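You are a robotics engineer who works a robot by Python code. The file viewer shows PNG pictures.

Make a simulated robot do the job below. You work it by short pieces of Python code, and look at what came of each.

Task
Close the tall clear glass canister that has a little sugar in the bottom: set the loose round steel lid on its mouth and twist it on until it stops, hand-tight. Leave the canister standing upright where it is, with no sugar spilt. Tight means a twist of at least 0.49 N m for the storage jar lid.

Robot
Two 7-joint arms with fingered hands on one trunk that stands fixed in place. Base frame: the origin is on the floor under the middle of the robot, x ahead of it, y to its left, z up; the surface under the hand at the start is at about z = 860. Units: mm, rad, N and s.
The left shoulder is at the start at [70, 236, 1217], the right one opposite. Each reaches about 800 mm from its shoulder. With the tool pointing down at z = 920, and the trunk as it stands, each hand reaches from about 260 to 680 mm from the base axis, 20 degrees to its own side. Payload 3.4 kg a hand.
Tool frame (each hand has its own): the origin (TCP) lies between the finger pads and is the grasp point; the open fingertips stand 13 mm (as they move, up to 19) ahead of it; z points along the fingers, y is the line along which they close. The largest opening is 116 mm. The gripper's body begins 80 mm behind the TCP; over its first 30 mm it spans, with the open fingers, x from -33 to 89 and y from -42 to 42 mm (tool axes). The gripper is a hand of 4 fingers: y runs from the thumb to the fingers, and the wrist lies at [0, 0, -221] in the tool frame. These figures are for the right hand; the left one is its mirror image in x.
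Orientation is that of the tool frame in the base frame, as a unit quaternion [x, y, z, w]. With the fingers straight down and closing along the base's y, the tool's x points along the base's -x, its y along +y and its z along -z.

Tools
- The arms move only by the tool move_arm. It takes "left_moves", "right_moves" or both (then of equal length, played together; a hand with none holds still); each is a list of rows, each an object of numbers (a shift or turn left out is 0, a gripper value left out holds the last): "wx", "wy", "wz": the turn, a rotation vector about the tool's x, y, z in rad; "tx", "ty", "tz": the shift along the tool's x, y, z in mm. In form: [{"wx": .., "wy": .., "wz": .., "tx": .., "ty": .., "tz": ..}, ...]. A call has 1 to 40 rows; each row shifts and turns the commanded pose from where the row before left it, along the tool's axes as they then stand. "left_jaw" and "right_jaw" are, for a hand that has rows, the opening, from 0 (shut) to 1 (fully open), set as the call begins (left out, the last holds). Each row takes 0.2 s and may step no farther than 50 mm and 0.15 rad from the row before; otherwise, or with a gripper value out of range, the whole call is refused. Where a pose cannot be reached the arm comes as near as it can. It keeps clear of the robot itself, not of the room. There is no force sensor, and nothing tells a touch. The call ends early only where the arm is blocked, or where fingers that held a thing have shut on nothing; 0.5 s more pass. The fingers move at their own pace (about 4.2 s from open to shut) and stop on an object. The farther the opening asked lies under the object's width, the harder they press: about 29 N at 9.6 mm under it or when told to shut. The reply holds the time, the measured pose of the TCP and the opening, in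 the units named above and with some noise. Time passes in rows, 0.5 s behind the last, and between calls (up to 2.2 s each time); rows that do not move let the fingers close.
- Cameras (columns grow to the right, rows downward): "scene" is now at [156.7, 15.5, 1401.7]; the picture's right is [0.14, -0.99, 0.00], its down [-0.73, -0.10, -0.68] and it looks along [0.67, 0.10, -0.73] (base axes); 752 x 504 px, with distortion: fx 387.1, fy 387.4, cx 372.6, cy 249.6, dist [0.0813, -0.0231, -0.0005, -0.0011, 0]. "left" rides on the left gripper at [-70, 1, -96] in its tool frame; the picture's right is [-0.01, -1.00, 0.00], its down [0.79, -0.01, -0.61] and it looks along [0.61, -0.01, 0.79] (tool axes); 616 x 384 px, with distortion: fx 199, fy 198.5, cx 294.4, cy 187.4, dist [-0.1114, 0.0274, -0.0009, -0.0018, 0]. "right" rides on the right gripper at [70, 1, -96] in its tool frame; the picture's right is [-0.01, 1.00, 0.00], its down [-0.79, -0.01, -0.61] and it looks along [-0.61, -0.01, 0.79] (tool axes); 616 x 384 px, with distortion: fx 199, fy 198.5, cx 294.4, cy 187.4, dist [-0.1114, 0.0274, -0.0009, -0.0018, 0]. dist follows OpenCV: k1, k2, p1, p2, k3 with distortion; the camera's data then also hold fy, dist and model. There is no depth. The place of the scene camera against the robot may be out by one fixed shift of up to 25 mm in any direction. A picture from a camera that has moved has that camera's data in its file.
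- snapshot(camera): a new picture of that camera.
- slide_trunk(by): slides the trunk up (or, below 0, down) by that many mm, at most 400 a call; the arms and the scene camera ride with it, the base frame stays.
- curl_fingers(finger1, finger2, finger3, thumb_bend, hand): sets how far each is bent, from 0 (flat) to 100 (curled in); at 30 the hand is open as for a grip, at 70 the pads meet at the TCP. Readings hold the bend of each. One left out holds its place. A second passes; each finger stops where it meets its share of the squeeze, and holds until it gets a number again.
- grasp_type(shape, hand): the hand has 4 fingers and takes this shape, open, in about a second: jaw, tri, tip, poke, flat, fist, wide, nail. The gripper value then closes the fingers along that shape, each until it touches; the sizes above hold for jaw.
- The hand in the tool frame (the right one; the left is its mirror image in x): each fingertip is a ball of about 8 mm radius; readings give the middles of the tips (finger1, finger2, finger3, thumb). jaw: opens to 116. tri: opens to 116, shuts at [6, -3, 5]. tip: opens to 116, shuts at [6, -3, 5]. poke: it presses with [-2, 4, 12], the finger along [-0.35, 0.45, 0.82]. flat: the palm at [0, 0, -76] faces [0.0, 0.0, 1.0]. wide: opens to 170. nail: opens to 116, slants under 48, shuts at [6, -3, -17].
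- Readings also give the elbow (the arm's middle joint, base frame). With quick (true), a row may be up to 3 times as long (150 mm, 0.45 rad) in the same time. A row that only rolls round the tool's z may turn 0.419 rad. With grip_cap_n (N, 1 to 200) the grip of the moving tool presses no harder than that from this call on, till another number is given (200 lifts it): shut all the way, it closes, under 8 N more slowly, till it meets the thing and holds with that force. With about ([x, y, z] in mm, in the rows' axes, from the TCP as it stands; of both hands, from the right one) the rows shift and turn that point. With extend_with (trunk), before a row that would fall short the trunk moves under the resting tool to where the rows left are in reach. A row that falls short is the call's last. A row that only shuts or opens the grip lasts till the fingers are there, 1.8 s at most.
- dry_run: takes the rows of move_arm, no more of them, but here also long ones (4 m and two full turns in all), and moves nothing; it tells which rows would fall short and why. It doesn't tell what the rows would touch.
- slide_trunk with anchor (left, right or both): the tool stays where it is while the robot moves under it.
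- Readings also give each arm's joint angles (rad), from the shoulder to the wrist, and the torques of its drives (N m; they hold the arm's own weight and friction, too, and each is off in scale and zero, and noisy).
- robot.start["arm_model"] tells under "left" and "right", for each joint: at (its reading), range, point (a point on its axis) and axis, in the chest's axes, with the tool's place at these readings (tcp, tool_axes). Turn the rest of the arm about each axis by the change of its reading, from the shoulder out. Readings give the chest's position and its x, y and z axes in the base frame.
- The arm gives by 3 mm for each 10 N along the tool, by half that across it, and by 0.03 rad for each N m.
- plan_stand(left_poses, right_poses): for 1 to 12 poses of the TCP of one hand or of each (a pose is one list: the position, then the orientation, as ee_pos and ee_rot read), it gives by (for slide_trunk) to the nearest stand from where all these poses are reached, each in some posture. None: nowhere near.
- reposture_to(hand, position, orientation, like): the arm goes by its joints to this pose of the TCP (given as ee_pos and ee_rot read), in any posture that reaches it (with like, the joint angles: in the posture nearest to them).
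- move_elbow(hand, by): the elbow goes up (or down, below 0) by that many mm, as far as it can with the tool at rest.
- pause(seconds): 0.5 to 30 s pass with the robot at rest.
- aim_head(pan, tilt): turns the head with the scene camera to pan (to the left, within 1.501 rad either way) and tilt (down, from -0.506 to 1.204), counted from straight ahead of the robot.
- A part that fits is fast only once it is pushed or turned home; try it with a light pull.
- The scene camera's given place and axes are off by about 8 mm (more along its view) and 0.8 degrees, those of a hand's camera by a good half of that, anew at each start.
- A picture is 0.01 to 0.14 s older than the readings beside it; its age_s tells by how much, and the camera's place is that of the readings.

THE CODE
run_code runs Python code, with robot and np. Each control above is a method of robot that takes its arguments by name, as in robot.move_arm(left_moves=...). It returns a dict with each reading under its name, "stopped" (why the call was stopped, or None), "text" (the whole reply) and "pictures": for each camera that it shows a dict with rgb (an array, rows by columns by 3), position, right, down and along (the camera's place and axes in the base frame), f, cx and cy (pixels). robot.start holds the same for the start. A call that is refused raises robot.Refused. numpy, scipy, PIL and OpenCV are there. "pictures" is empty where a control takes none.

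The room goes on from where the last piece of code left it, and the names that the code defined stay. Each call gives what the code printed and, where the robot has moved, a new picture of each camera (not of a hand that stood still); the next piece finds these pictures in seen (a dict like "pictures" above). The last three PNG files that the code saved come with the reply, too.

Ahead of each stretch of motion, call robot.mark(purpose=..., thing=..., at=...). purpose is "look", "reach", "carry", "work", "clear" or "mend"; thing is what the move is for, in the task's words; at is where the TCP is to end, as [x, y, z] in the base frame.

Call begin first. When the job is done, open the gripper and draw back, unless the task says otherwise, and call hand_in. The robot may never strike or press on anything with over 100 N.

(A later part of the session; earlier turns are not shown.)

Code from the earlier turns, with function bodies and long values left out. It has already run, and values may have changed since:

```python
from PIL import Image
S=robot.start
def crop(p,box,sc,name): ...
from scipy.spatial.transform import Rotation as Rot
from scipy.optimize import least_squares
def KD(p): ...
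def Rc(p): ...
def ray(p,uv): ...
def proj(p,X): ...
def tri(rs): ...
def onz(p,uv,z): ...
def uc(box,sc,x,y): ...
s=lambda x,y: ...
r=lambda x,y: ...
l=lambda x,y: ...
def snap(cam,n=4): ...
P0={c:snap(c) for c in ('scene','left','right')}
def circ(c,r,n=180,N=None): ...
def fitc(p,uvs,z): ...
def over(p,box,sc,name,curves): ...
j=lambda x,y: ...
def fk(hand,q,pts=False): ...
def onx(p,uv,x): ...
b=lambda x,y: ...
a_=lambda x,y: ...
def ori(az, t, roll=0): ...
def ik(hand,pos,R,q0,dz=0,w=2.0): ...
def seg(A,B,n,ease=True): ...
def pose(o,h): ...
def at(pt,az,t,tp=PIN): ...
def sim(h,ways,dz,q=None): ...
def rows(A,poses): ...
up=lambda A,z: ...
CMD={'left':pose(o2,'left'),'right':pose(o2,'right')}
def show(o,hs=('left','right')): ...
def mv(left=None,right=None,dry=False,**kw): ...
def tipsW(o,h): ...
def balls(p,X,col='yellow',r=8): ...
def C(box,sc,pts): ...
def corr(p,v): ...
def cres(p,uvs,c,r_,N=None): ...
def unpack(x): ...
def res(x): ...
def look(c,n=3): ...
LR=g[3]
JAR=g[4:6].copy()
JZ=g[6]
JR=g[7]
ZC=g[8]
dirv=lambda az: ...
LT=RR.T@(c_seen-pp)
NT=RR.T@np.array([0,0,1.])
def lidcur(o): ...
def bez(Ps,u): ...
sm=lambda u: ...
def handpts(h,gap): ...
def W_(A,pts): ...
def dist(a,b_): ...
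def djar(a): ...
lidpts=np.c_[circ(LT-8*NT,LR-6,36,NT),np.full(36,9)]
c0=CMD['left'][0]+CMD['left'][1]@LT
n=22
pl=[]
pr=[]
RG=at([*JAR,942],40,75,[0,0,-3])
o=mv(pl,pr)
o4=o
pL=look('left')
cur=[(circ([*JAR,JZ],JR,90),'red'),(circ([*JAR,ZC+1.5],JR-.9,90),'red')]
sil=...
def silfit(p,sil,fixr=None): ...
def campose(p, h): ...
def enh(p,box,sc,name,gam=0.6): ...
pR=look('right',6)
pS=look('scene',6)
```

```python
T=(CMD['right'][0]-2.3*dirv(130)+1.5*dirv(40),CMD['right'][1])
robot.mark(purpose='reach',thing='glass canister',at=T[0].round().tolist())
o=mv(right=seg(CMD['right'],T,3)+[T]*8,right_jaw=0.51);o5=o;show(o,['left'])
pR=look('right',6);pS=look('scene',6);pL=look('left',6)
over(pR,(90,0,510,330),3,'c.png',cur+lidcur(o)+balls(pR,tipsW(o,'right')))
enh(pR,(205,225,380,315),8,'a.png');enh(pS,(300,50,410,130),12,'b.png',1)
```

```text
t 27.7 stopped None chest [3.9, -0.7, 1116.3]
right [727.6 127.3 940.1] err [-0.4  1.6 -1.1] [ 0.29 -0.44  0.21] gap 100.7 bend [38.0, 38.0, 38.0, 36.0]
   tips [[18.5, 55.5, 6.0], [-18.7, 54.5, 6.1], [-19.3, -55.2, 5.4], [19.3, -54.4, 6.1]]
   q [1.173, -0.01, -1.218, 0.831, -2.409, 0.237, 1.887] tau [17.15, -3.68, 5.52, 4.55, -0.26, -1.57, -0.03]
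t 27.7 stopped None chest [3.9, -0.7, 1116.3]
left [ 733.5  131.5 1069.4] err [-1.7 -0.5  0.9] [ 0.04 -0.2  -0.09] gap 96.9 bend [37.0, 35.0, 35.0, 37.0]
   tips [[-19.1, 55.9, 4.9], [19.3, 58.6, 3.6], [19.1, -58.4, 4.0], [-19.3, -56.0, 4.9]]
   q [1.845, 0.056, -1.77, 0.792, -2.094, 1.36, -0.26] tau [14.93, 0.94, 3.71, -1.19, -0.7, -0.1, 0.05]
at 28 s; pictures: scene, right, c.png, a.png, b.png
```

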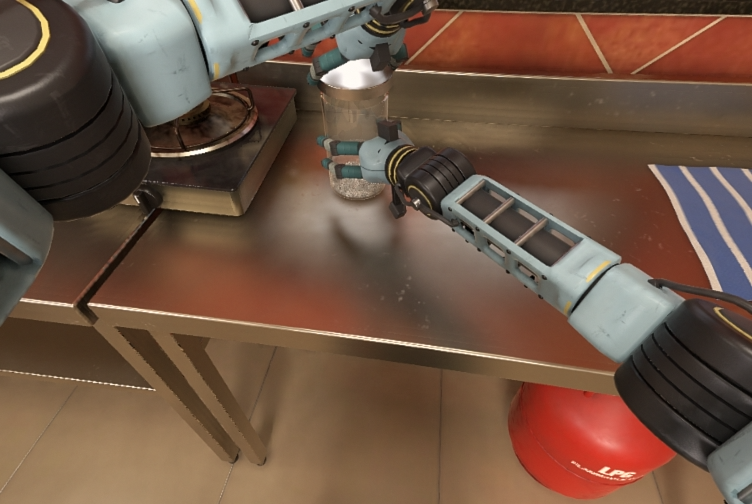

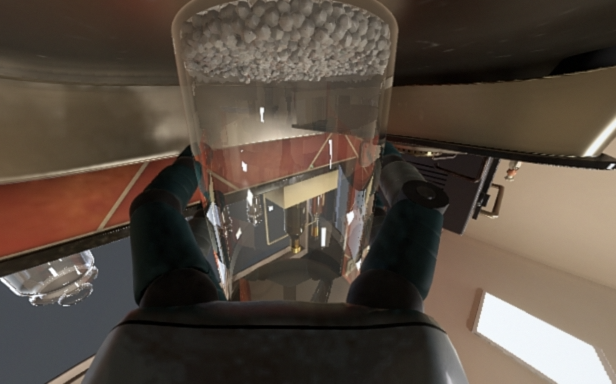

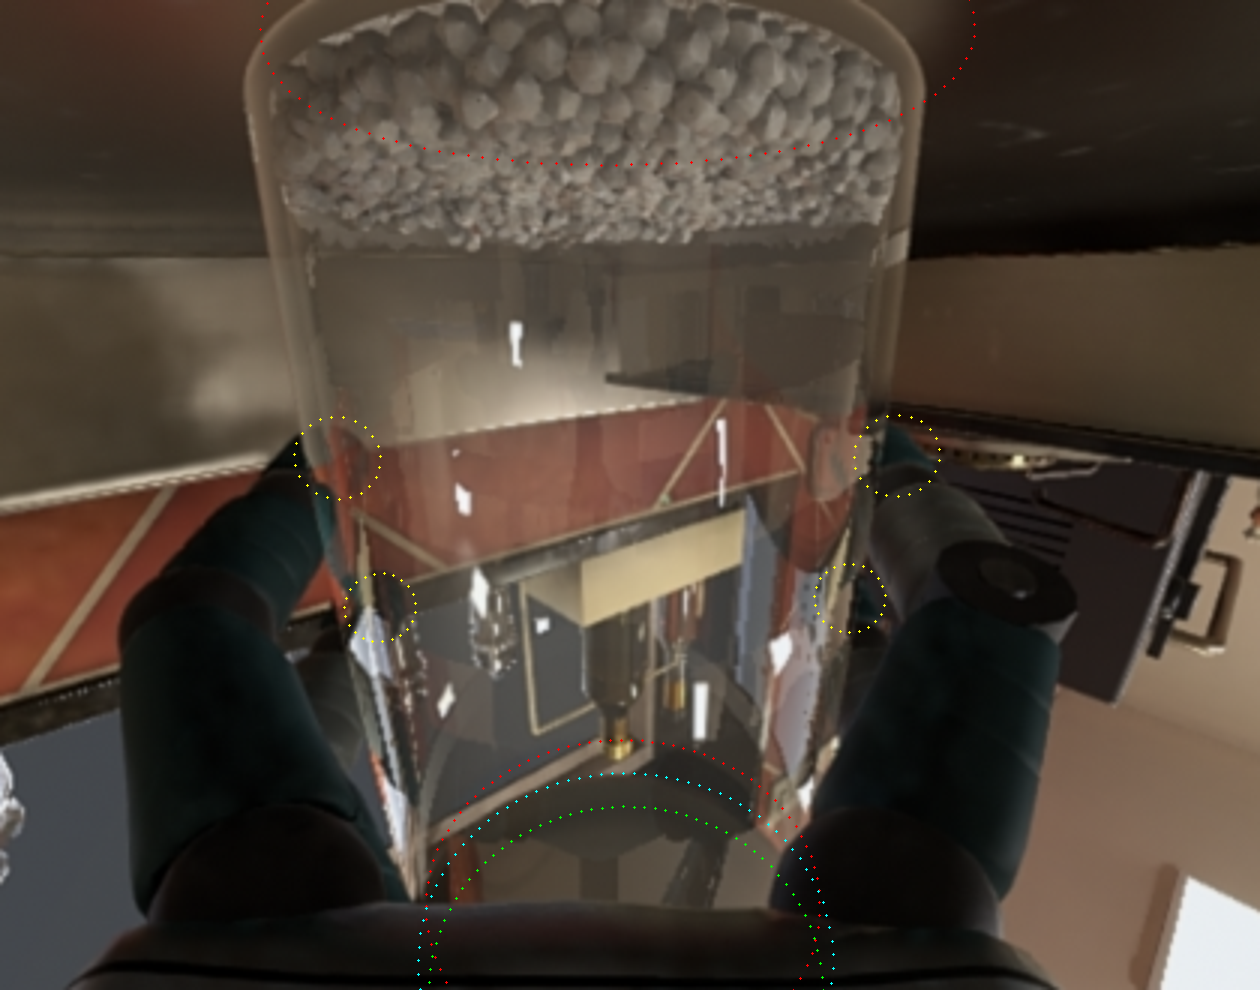

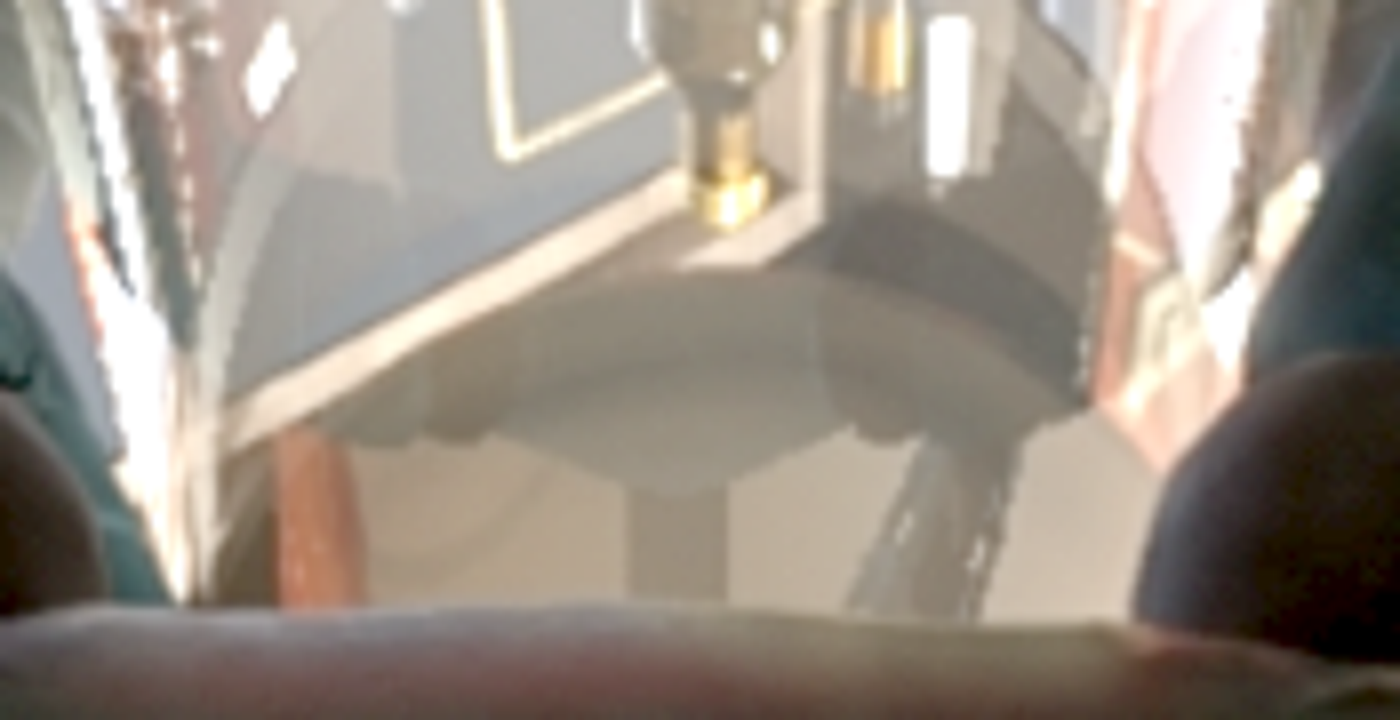

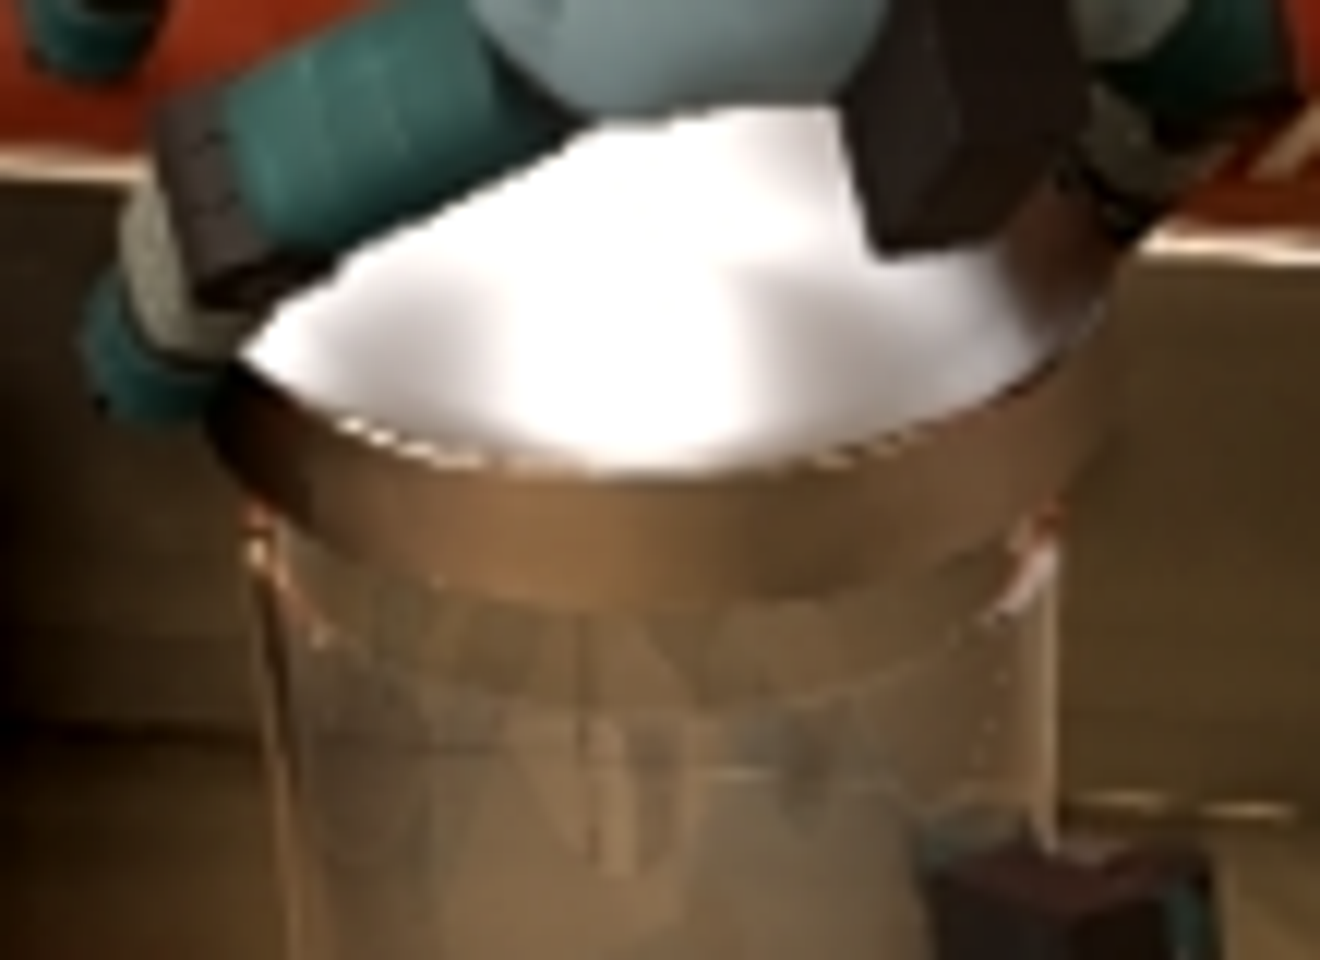

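```python
sil=C((90,0),3,[(245,100),(254,170),(270,260),(289,360),(305,435),(924,100),(918,170),(910,250),(897,340),(887,400)])
print(silfit(pR,sil,49.8))
rimS=C((300,50),12,[(244,520),(275,598),(330,648),(440,690),(560,712),(660,715),(780,700),(900,667),(1010,615),(1062,530)])
lidS=C((300,50),12,[(215,455),(300,540),(400,578),(520,604),(640,612),(780,602),(900,573),(1020,515)])
lidtS=C((300,50),12,[(245,360),(350,428),(460,464),(640,478),(800,464),(940,422),(1050,352)])
rimR=C((205,225),8,[(290,335),(360,275),(450,220),(560,182),(860,198),(950,238),(1020,285),(1075,335)])
lidR=C((205,225),8,[(320,415),(400,357),(490,310),(580,280),(690,267),(770,269),(900,298),(1000,347),(1080,405),(1160,475)])
for nm,p,us,z,r_ in [('rimS',pS,rimS,JZ,JR),('rimR',pR,rimR,JZ,JR-3)]:
    print(nm,least_squares(lambda v:cres(p,np.array(us),[*v,z],r_),JAR).x)
fj=least_squares(lambda v:np.r_[cres(pS,np.array(rimS),v,JR),cres(pR,np.array(rimR),v,JR-3)],[*JAR,JZ]);print('rim',fj.x,fj.fun.std())
fl=least_squares(lambda v:np.r_[cres(pS,np.array(lidS),v,LR),cres(pS,np.array(lidtS),v+[0,0,15.3],LR),cres(pR,np.array(lidR),v,LR)],[*JAR,1043]);print('lid bottom',fl.x,fl.fun.std())
pp,RR=pose(o5,'left');print('lid by arm',pp+RR@LT,RR@NT)
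pp,RR=pose(o5,'right');print('right tips',tipsW(o5,'right'))
cur=[(circ(fj.x,JR,90),'red'),(circ([*fj.x[:2],ZC+1.5],JR-.9,90),'red'),(circ(fl.x,LR,90),'cyan')]
over(pR,(150,0,430,320),4,'a.png',cur);over(pS,(300,50,410,210),8,'b.png',cur)
```

```text
(array([729.412, 124.193]), array([-0. ,  0.3,  0.2, -0.1, -0.4, -0.2,  0.1,  0.3,  0. , -0.2]))
rimS [727.151 126.526]
rimR [730.263 122.087]
rim [ 729.386  123.673 1025.104] 1.2316721189427307
lid bottom [ 722.969  121.669 1043.164] 1.0347007947664049
lid by arm [ 721.444  124.184 1058.812] [-0.005  0.002  1.   ]
right tips [[692.687 170.431 920.623]
 [700.482 175.766 956.618]
 [770.903  91.652 957.501]
 [763.562  86.437 919.951]]
at 28 s; pictures: a.png, b.png
```

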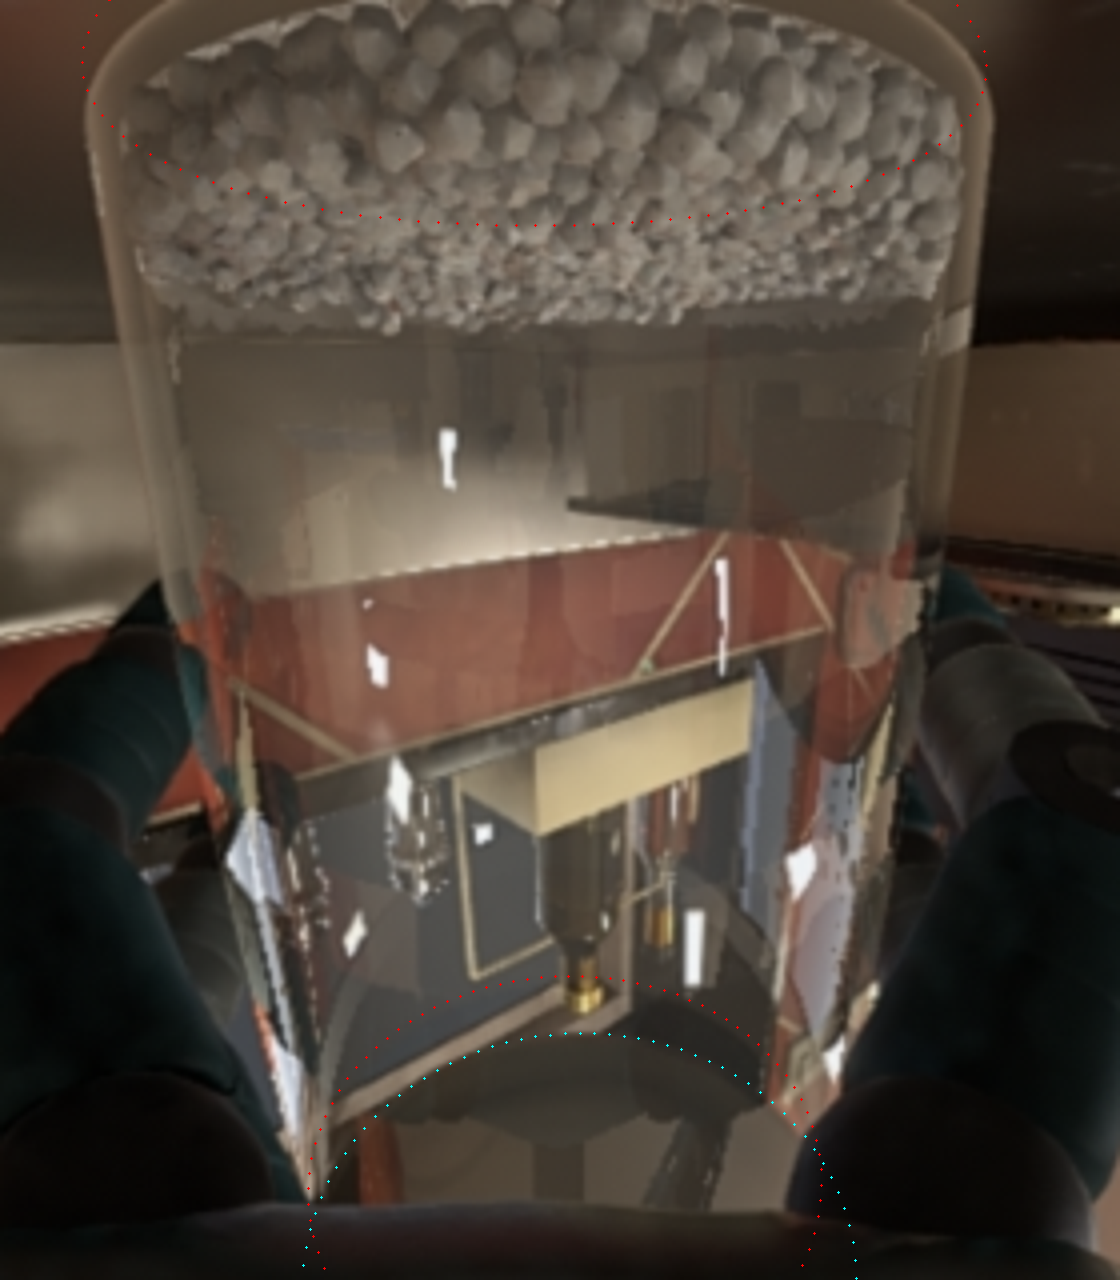

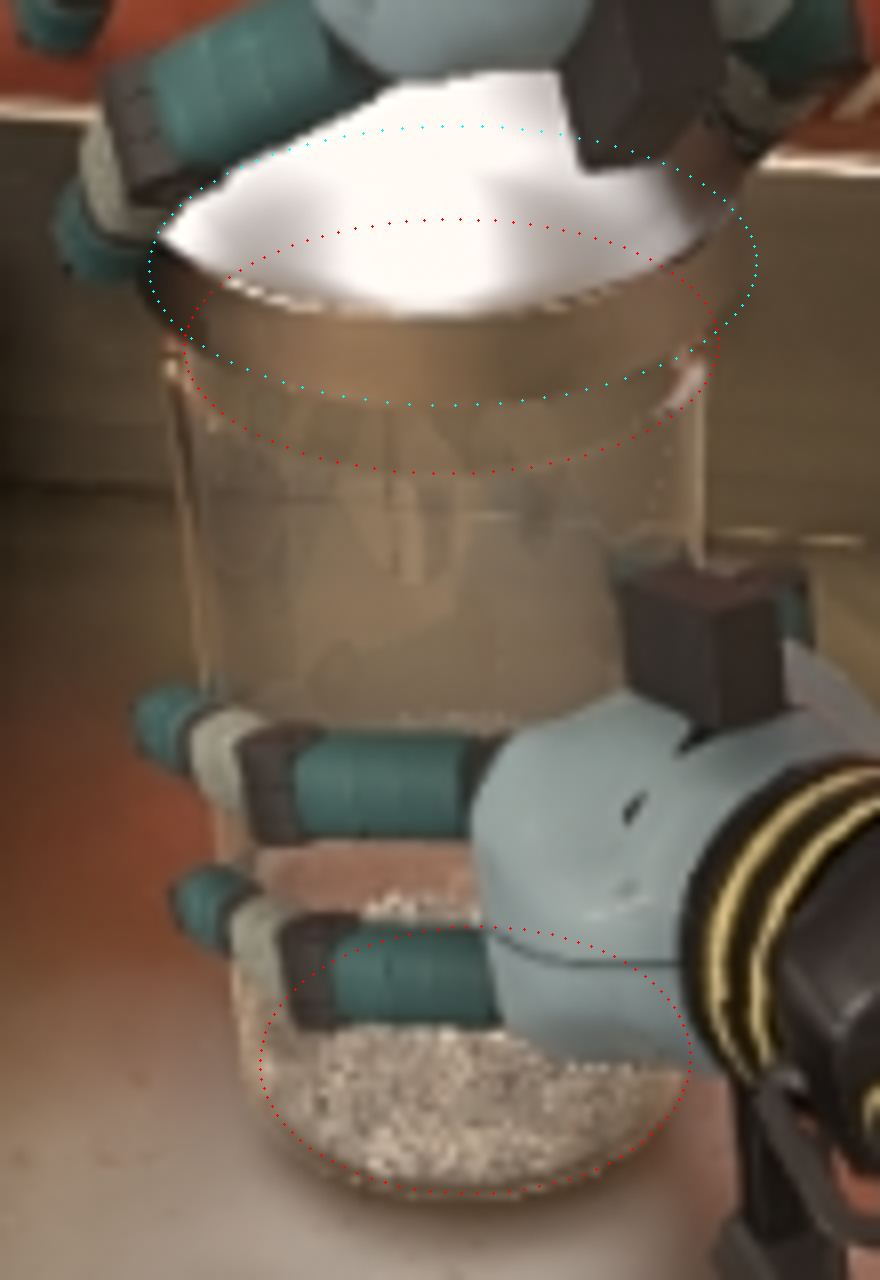

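```python
def f(v):
    L=v[:3];J=v[3:6];a=corr(pS,np.r_[v[6:9],0,0,0]);b_=corr(pR,np.r_[v[9:12],0,0,0])
    return np.r_[np.r_[cres(a,np.array(rimS),J,JR),cres(b_,np.array(rimR),J,v[12]),cres(a,np.array(lidS),L,LR),cres(a,np.array(lidtS),L+[0,0,15.3],LR),cres(b_,np.array(lidR),L,LR)]/.4,v[6:12]/2,(v[12]-47)/1.,(L-[721.4,124.2,1042.9])/1.,(J[2]-1025.6)/1.]
F=least_squares(f,np.r_[721,124,1043,727,125,1025,np.zeros(6),47]);print(F.x,F.fun.std());print('offset',F.x[3:6]-F.x[:3])
Cv=np.linalg.inv(F.jac.T@F.jac);M=np.zeros((3,13));M[:,:3]=-np.eye(3);M[:,3:6]=np.eye(3);print(np.sqrt(np.diag(M@Cv@M.T)))
for nm,p,us,z,r_ in [('lidS',pS,lidS,1042.9,LR),('lidR',pR,lidR,1042.9,LR)]:
    print(nm,least_squares(lambda v:cres(p,np.array(us),[*v,z],r_),JAR).x)
```

```text
[ 721.845  123.71  1043.406  727.688  125.242 1025.263    1.22    -0.299
    0.625    4.019   -0.431   -0.16    46.885] 0.9007971668810923
offset [  5.843   1.532 -18.144]
[0.456 0.372 0.31 ]
lidS [722.408 124.969]
lidR [723.622 119.91 ]
at 28 s; pictures: none, as the robot has not moved
```

```python
T=(CMD['left'][0]+[5.4,1.5,-16],CMD['left'][1])
robot.mark(purpose='carry',thing='steel lid',at=T[0].round().tolist())
o=mv(seg(CMD['left'],T,5)+[T]);o6=o
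pp,RR=pose(o,'left');print('lid by arm',pp+RR@LT,RR@NT);show(o,['right'])
pR=look('right',6);pS=look('scene',6)
enh(pR,(205,225,380,315),8,'a.png');enh(pS,(300,50,410,130),12,'b.png',1)
```

```text
t 29.1 stopped None chest [4.0, -0.7, 1116.6]
left [ 741.3  131.1 1052.9] err [ 0.7 -2.4  0.4] [ 0.04 -0.2  -0.09] gap 96.9 bend [37.0, 35.0, 35.0, 37.0]
   tips [[-19.1, 55.9, 4.9], [19.3, 58.6, 3.6], [19.1, -58.4, 4.0], [-19.3, -56.0, 4.9]]
   q [1.812, 0.042, -1.782, 0.761, -2.105, 1.33, -0.255] tau [14.71, 0.15, 3.13, -1.18, -0.7, -0.22, 0.04]
lid by arm [ 729.244  123.784 1042.312] [-0.005  0.002  1.   ]
t 29.1 stopped None chest [4.0, -0.7, 1116.6]
right [727.3 126.2 939.8] err [-0.7  0.5 -1.4] [ 0.29 -0.44  0.21] gap 100.7 bend [38.0, 38.0, 38.0, 36.0]
   tips [[18.5, 55.5, 6.0], [-18.7, 54.5, 6.1], [-19.3, -55.2, 5.4], [19.3, -54.4, 6.1]]
   q [1.187, 0.0, -1.255, 0.84, -2.436, 0.23, 1.955] tau [17.22, -3.45, 5.83, 4.17, -0.26, -1.62, -0.01]
at 29 s; pictures: scene, left, a.png, b.png
```

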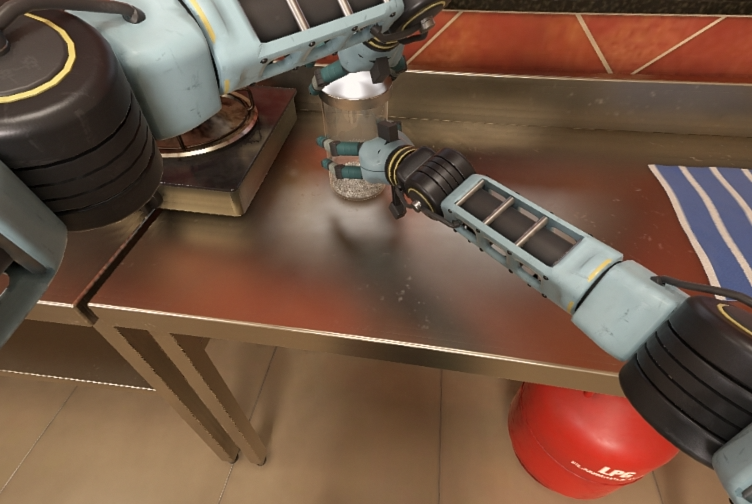

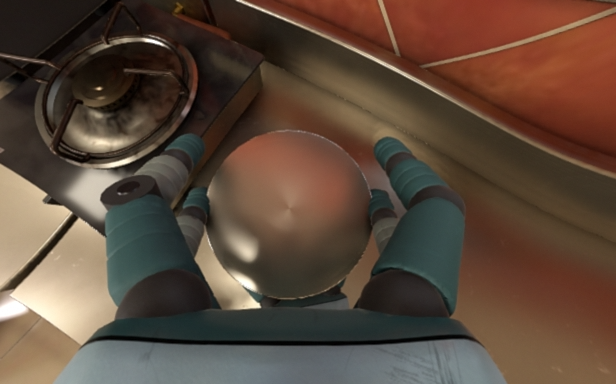

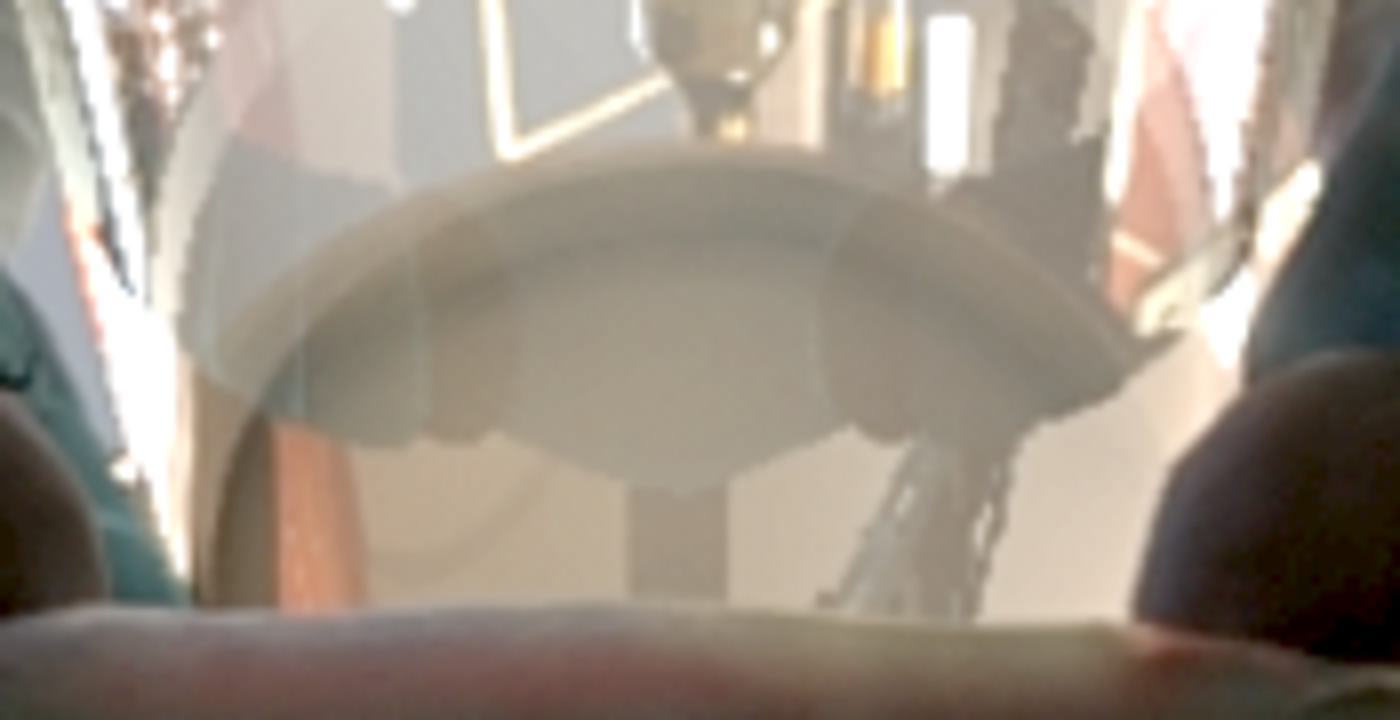

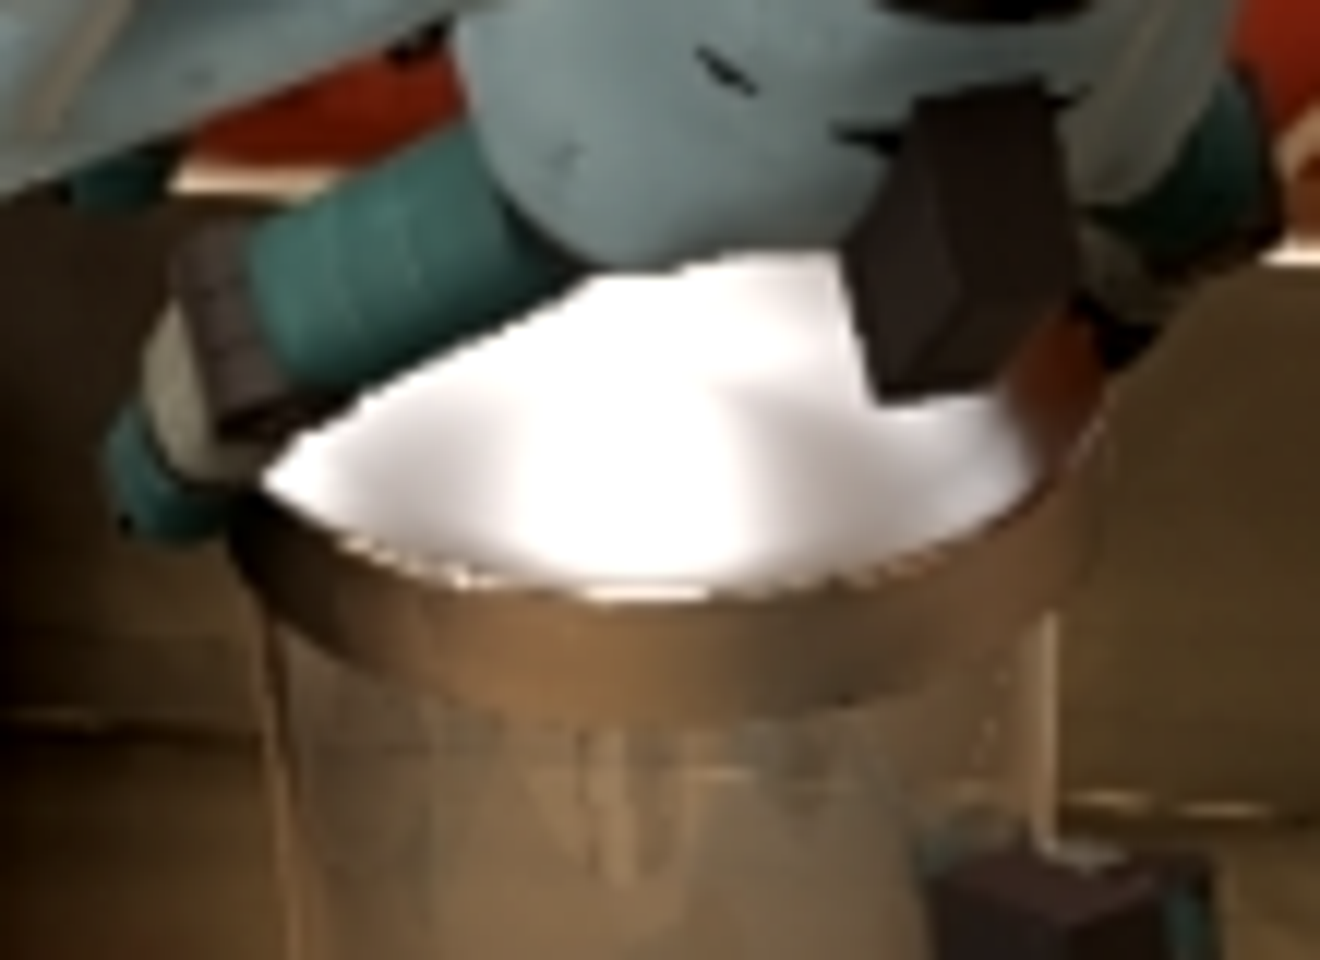

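```python
lidS=C((300,50),12,[(232,565),(275,625),(350,672),(440,702),(540,723),(650,730),(780,720),(900,692),(1020,632)])
lidtS=C((300,50),12,[(265,485),(350,545),(460,582),(640,601),(800,590),(940,553),(1030,492),(1100,420)])
lidR=C((205,225),8,[(230,345),(310,260),(400,200),(500,163),(600,143),(700,139),(800,150),(950,200),(1050,270),(1130,345)])
def f(v):
    L=v[:3];J=v[3:6];a=corr(pS,np.r_[v[6:9],0,0,0]);b_=corr(pR,np.r_[v[9:12],0,0,0])
    return np.r_[np.r_[cres(a,np.array(rimS),J,JR),cres(b_,np.array(rimR),J,v[12]),cres(a,np.array(lidS),L,LR),cres(a,np.array(lidtS),L+[0,0,15.3],LR),cres(b_,np.array(lidR),L,LR)]/.4,v[6:12]/2,(v[12]-47)/1.,(L-[728.8,124,1026.6])/1.,(J[2]-1025.4)/1.]
F=least_squares(f,np.r_[728,124,1027,727,125,1025,np.zeros(6),47]);print(F.x,F.fun.std());print('offset',F.x[3:6]-F.x[:3])
```

```text
[ 729.135  124.379 1026.919  728.434  125.1   1026.011    1.236   -1.131
    0.708    1.424   -2.701   -3.815   47.655] 0.9506147215790474
offset [-0.7    0.721 -0.908]
at 29 s; pictures: none, as the robot has not moved
```

```python
def jac(o,h,pt):
    T,RR,ps,ax=fk(h,o[h+'_joint angles'],True);A=np.array(o['chest axes']).T
    ps=(ps-T)@A.T+np.array(o[h+'_ee_pos']);ax=ax@A.T
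    return np.c_[np.cross(ax,(np.array(pt)-ps)/1000),ax]
SG=np.array([.5,.4,.35,.25,.08,.12,.03])
def force(o,ob,h,pt,cols=(0,1,2)):
    J=jac(o,h,pt)[:,list(cols)];d=np.array(o[h+'_joint torques'])-ob[h+'_joint torques']
    return np.linalg.lstsq(J/SG[:,None],d/SG,rcond=None)[0]
A=(CMD['left'][0]+[-0.8,1.2,-0.5],CMD['left'][1]);T=up(A,-9)
robot.mark(purpose='carry',thing='steel lid',at=T[0].round().tolist())
o=mv([A,A]+seg(A,T,5)+[T]);o7=o
pp,RR=pose(o,'left');print('lid by arm',pp+RR@LT,RR@NT);show(o,['right'])
print('F left',force(o,o6,'left',[728,125,1025]),'F right',force(o,o6,'right',[728,125,940]))
pR=look('right',4);pS=look('scene',4);pL=look('left')
enh(pR,(205,225,380,315),8,'a.png');enh(pS,(300,50,410,130),12,'b.png',1);over(pL,(110,100,470,320),4,'c.png',lidcur(o))
```

```text
t 30.9 stopped None chest [4.0, -0.7, 1116.6]
left [ 741.1  131.9 1043.9] err [ 1.3 -2.8  0.9] [ 0.04 -0.2  -0.09] gap 96.9 bend [37.0, 35.0, 35.0, 37.0]
   tips [[-19.1, 55.9, 4.9], [19.3, 58.6, 3.6], [19.1, -58.4, 4.0], [-19.3, -56.0, 4.9]]
   q [1.799, 0.054, -1.791, 0.785, -2.114, 1.321, -0.234] tau [14.36, 0.93, 3.34, -0.87, -0.73, -0.14, 0.07]
lid by arm [ 729.044  124.584 1033.312] [-0.005  0.002  1.   ]
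t 30.9 stopped None chest [4.0, -0.7, 1116.6]
right [727.4 126.3 939.9] err [-0.6  0.6 -1.3] [ 0.23 -0.29  0.21] gap 100.7 bend [38.0, 38.0, 38.0, 36.0]
   tips [[18.5, 55.5, 6.0], [-18.7, 54.5, 6.1], [-19.3, -55.2, 5.4], [19.3, -54.4, 6.1]]
   q [1.189, -0.002, -1.258, 0.838, -2.431, 0.23, 1.953] tau [18.01, -3.98, 5.75, 4.19, -0.22, -1.62, -0.04]
F left [ 0.158  0.263 -0.329] F right [ 2.357  1.957 -0.345]
at 31 s; pictures: scene, left, a.png, b.png, c.png
```

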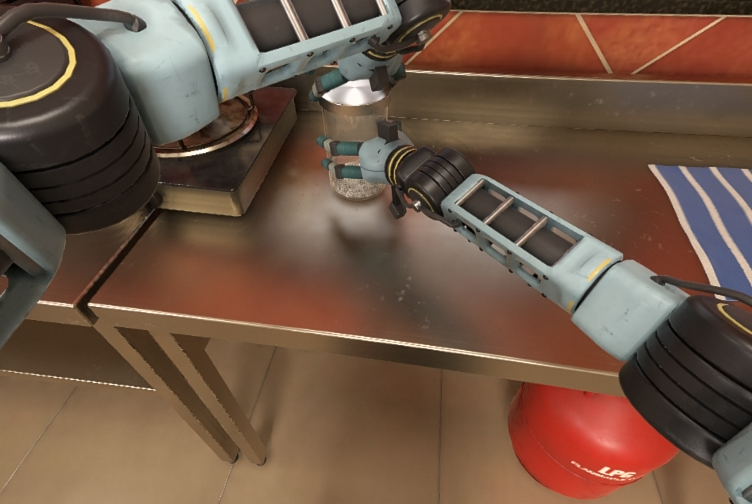

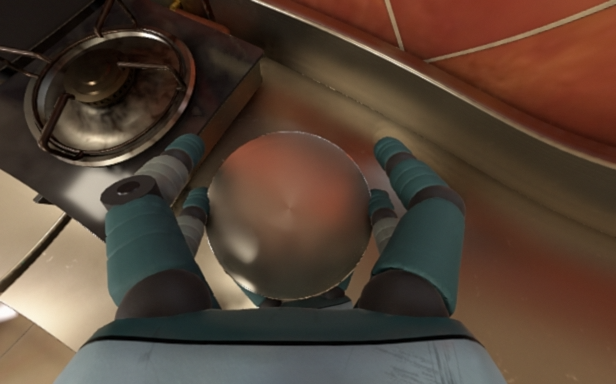

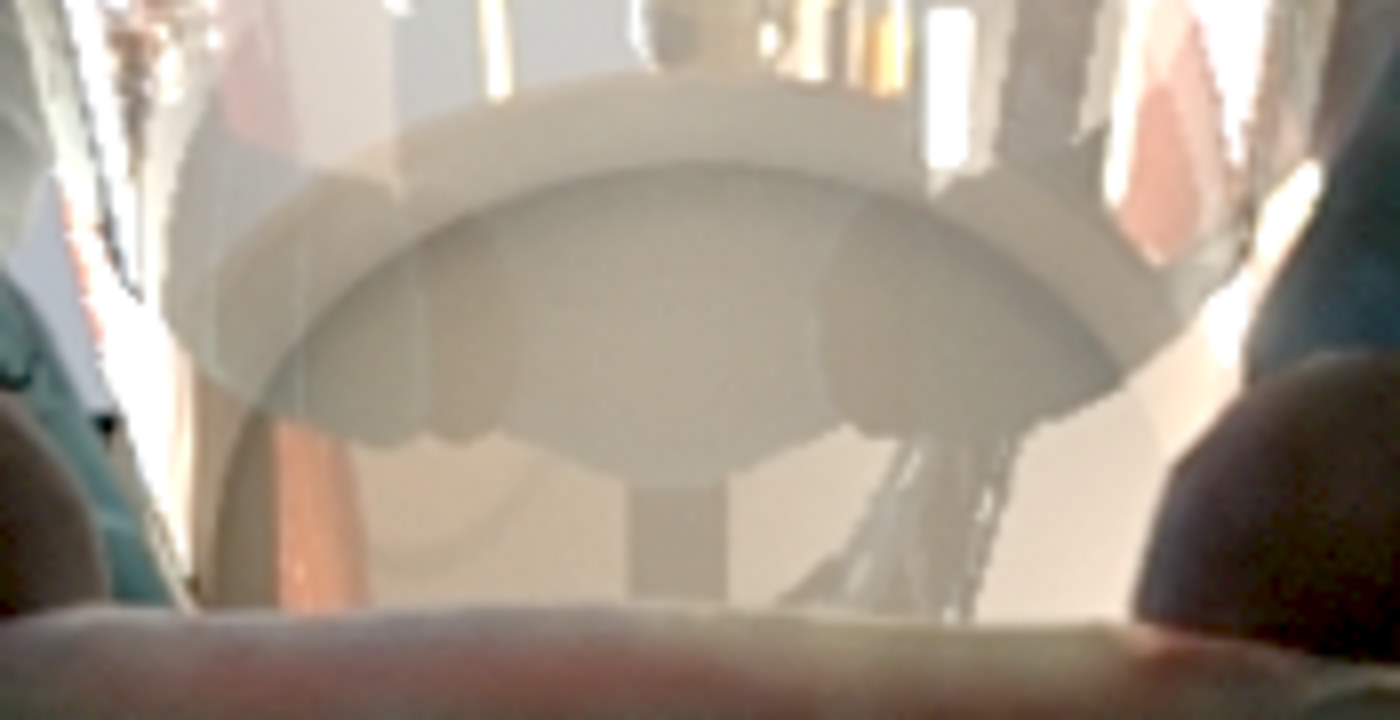

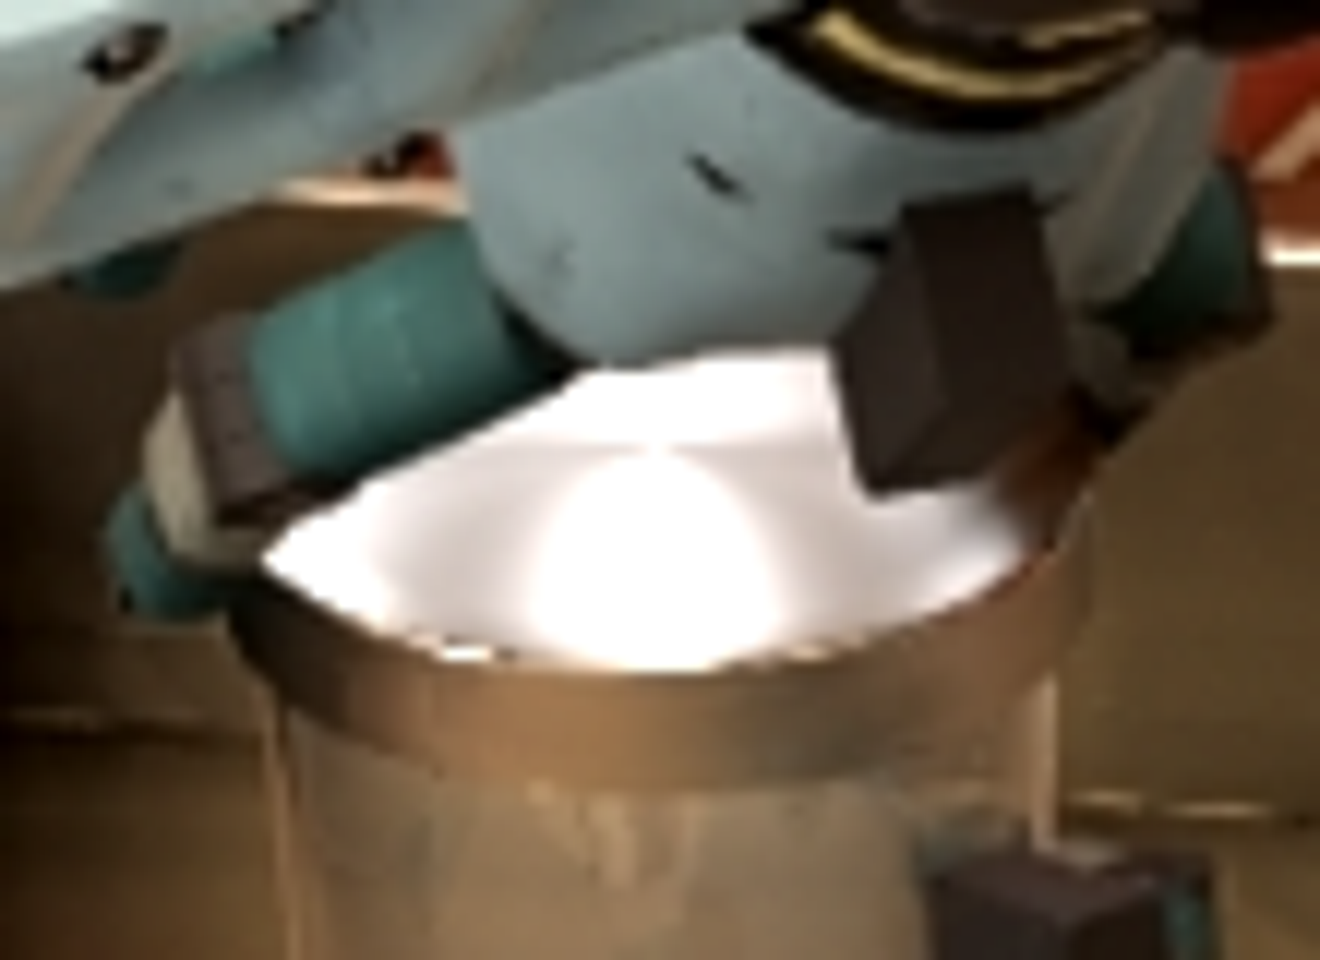

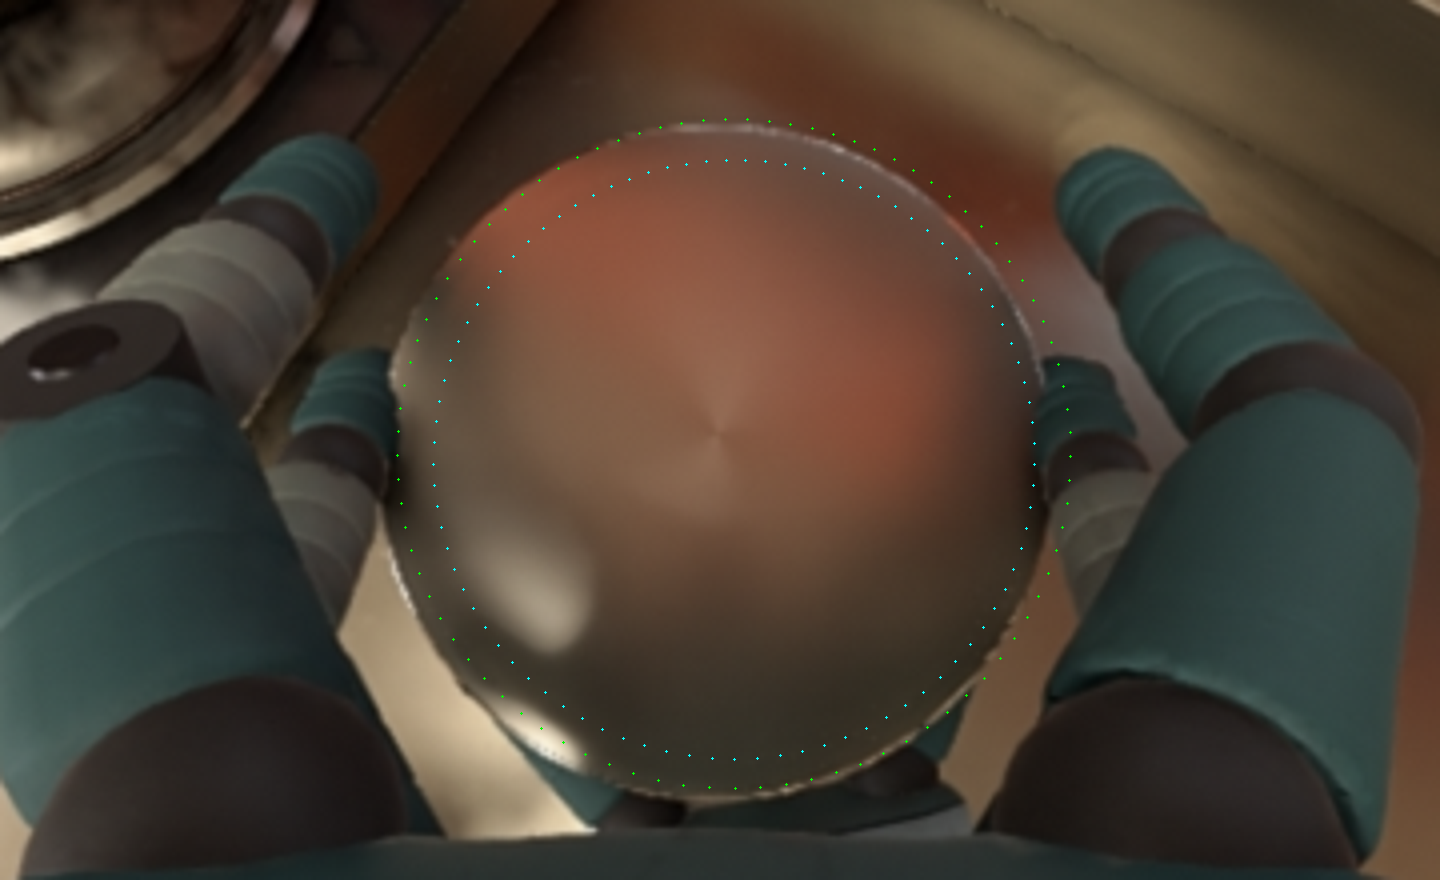

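```python
T=(CMD['left'][0]+[-0.4,0.3,-3.5],CMD['left'][1])
robot.mark(purpose='carry',thing='steel lid',at=T[0].round().tolist())
o=mv(seg(CMD['left'],T,3)+[T]);o8=o
def report(o,ob=None):
    ob=ob or o6
    pp,RR=pose(o,'left');print('lid by arm',pp+RR@LT,RR@NT);show(o,['right'])
    print('F left',force(o,ob,'left',[728,125,1025]),'F right',force(o,ob,'right',[728,125,940]))
def pics():
    global pR,pS,pL
    pR=look('right',4);pS=look('scene',4);pL=look('left')
    enh(pR,(205,215,380,305),8,'a.png');enh(pS,(300,50,410,130),12,'b.png',1);crop(pL,(110,100,470,320),4,'c.png')
report(o);pics()
```

```text
t 31.7 stopped None chest [3.4, -0.8, 1116.7]
left [ 740.4  132.4 1041.7] err [ 1.  -2.6  2.2] [ 0.28 -0.3   0.02] gap 96.9 bend [37.0, 35.0, 35.0, 37.0]
   tips [[-19.1, 55.9, 4.9], [19.3, 58.6, 3.6], [19.1, -58.4, 4.0], [-19.3, -56.0, 4.9]]
   q [1.798, 0.059, -1.791, 0.792, -2.115, 1.321, -0.23] tau [12.95, 0.67, 2.73, -1.31, -0.57, -0.45, 0.09]
lid by arm [ 728.375  125.105 1031.062] [-0.007 -0.002  1.   ]
t 31.7 stopped None chest [3.4, -0.8, 1116.7]
right [727.4 126.1 940.3] err [-0.6  0.4 -0.9] [ 0.24 -0.12  0.11] gap 100.7 bend [38.0, 38.0, 38.0, 36.0]
   tips [[18.5, 55.5, 6.0], [-18.7, 54.5, 6.1], [-19.3, -55.2, 5.4], [19.3, -54.4, 6.1]]
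   q [1.194, -0.002, -1.265, 0.833, -2.419, 0.23, 1.95] tau [16.96, -4.9, 4.93, 4.83, -0.17, -1.89, -0.17]
F left [ 2.942  0.229 -3.07 ] F right [ 1.289  3.274 -0.764]
at 32 s; pictures: scene, a.png, b.png, c.png
```

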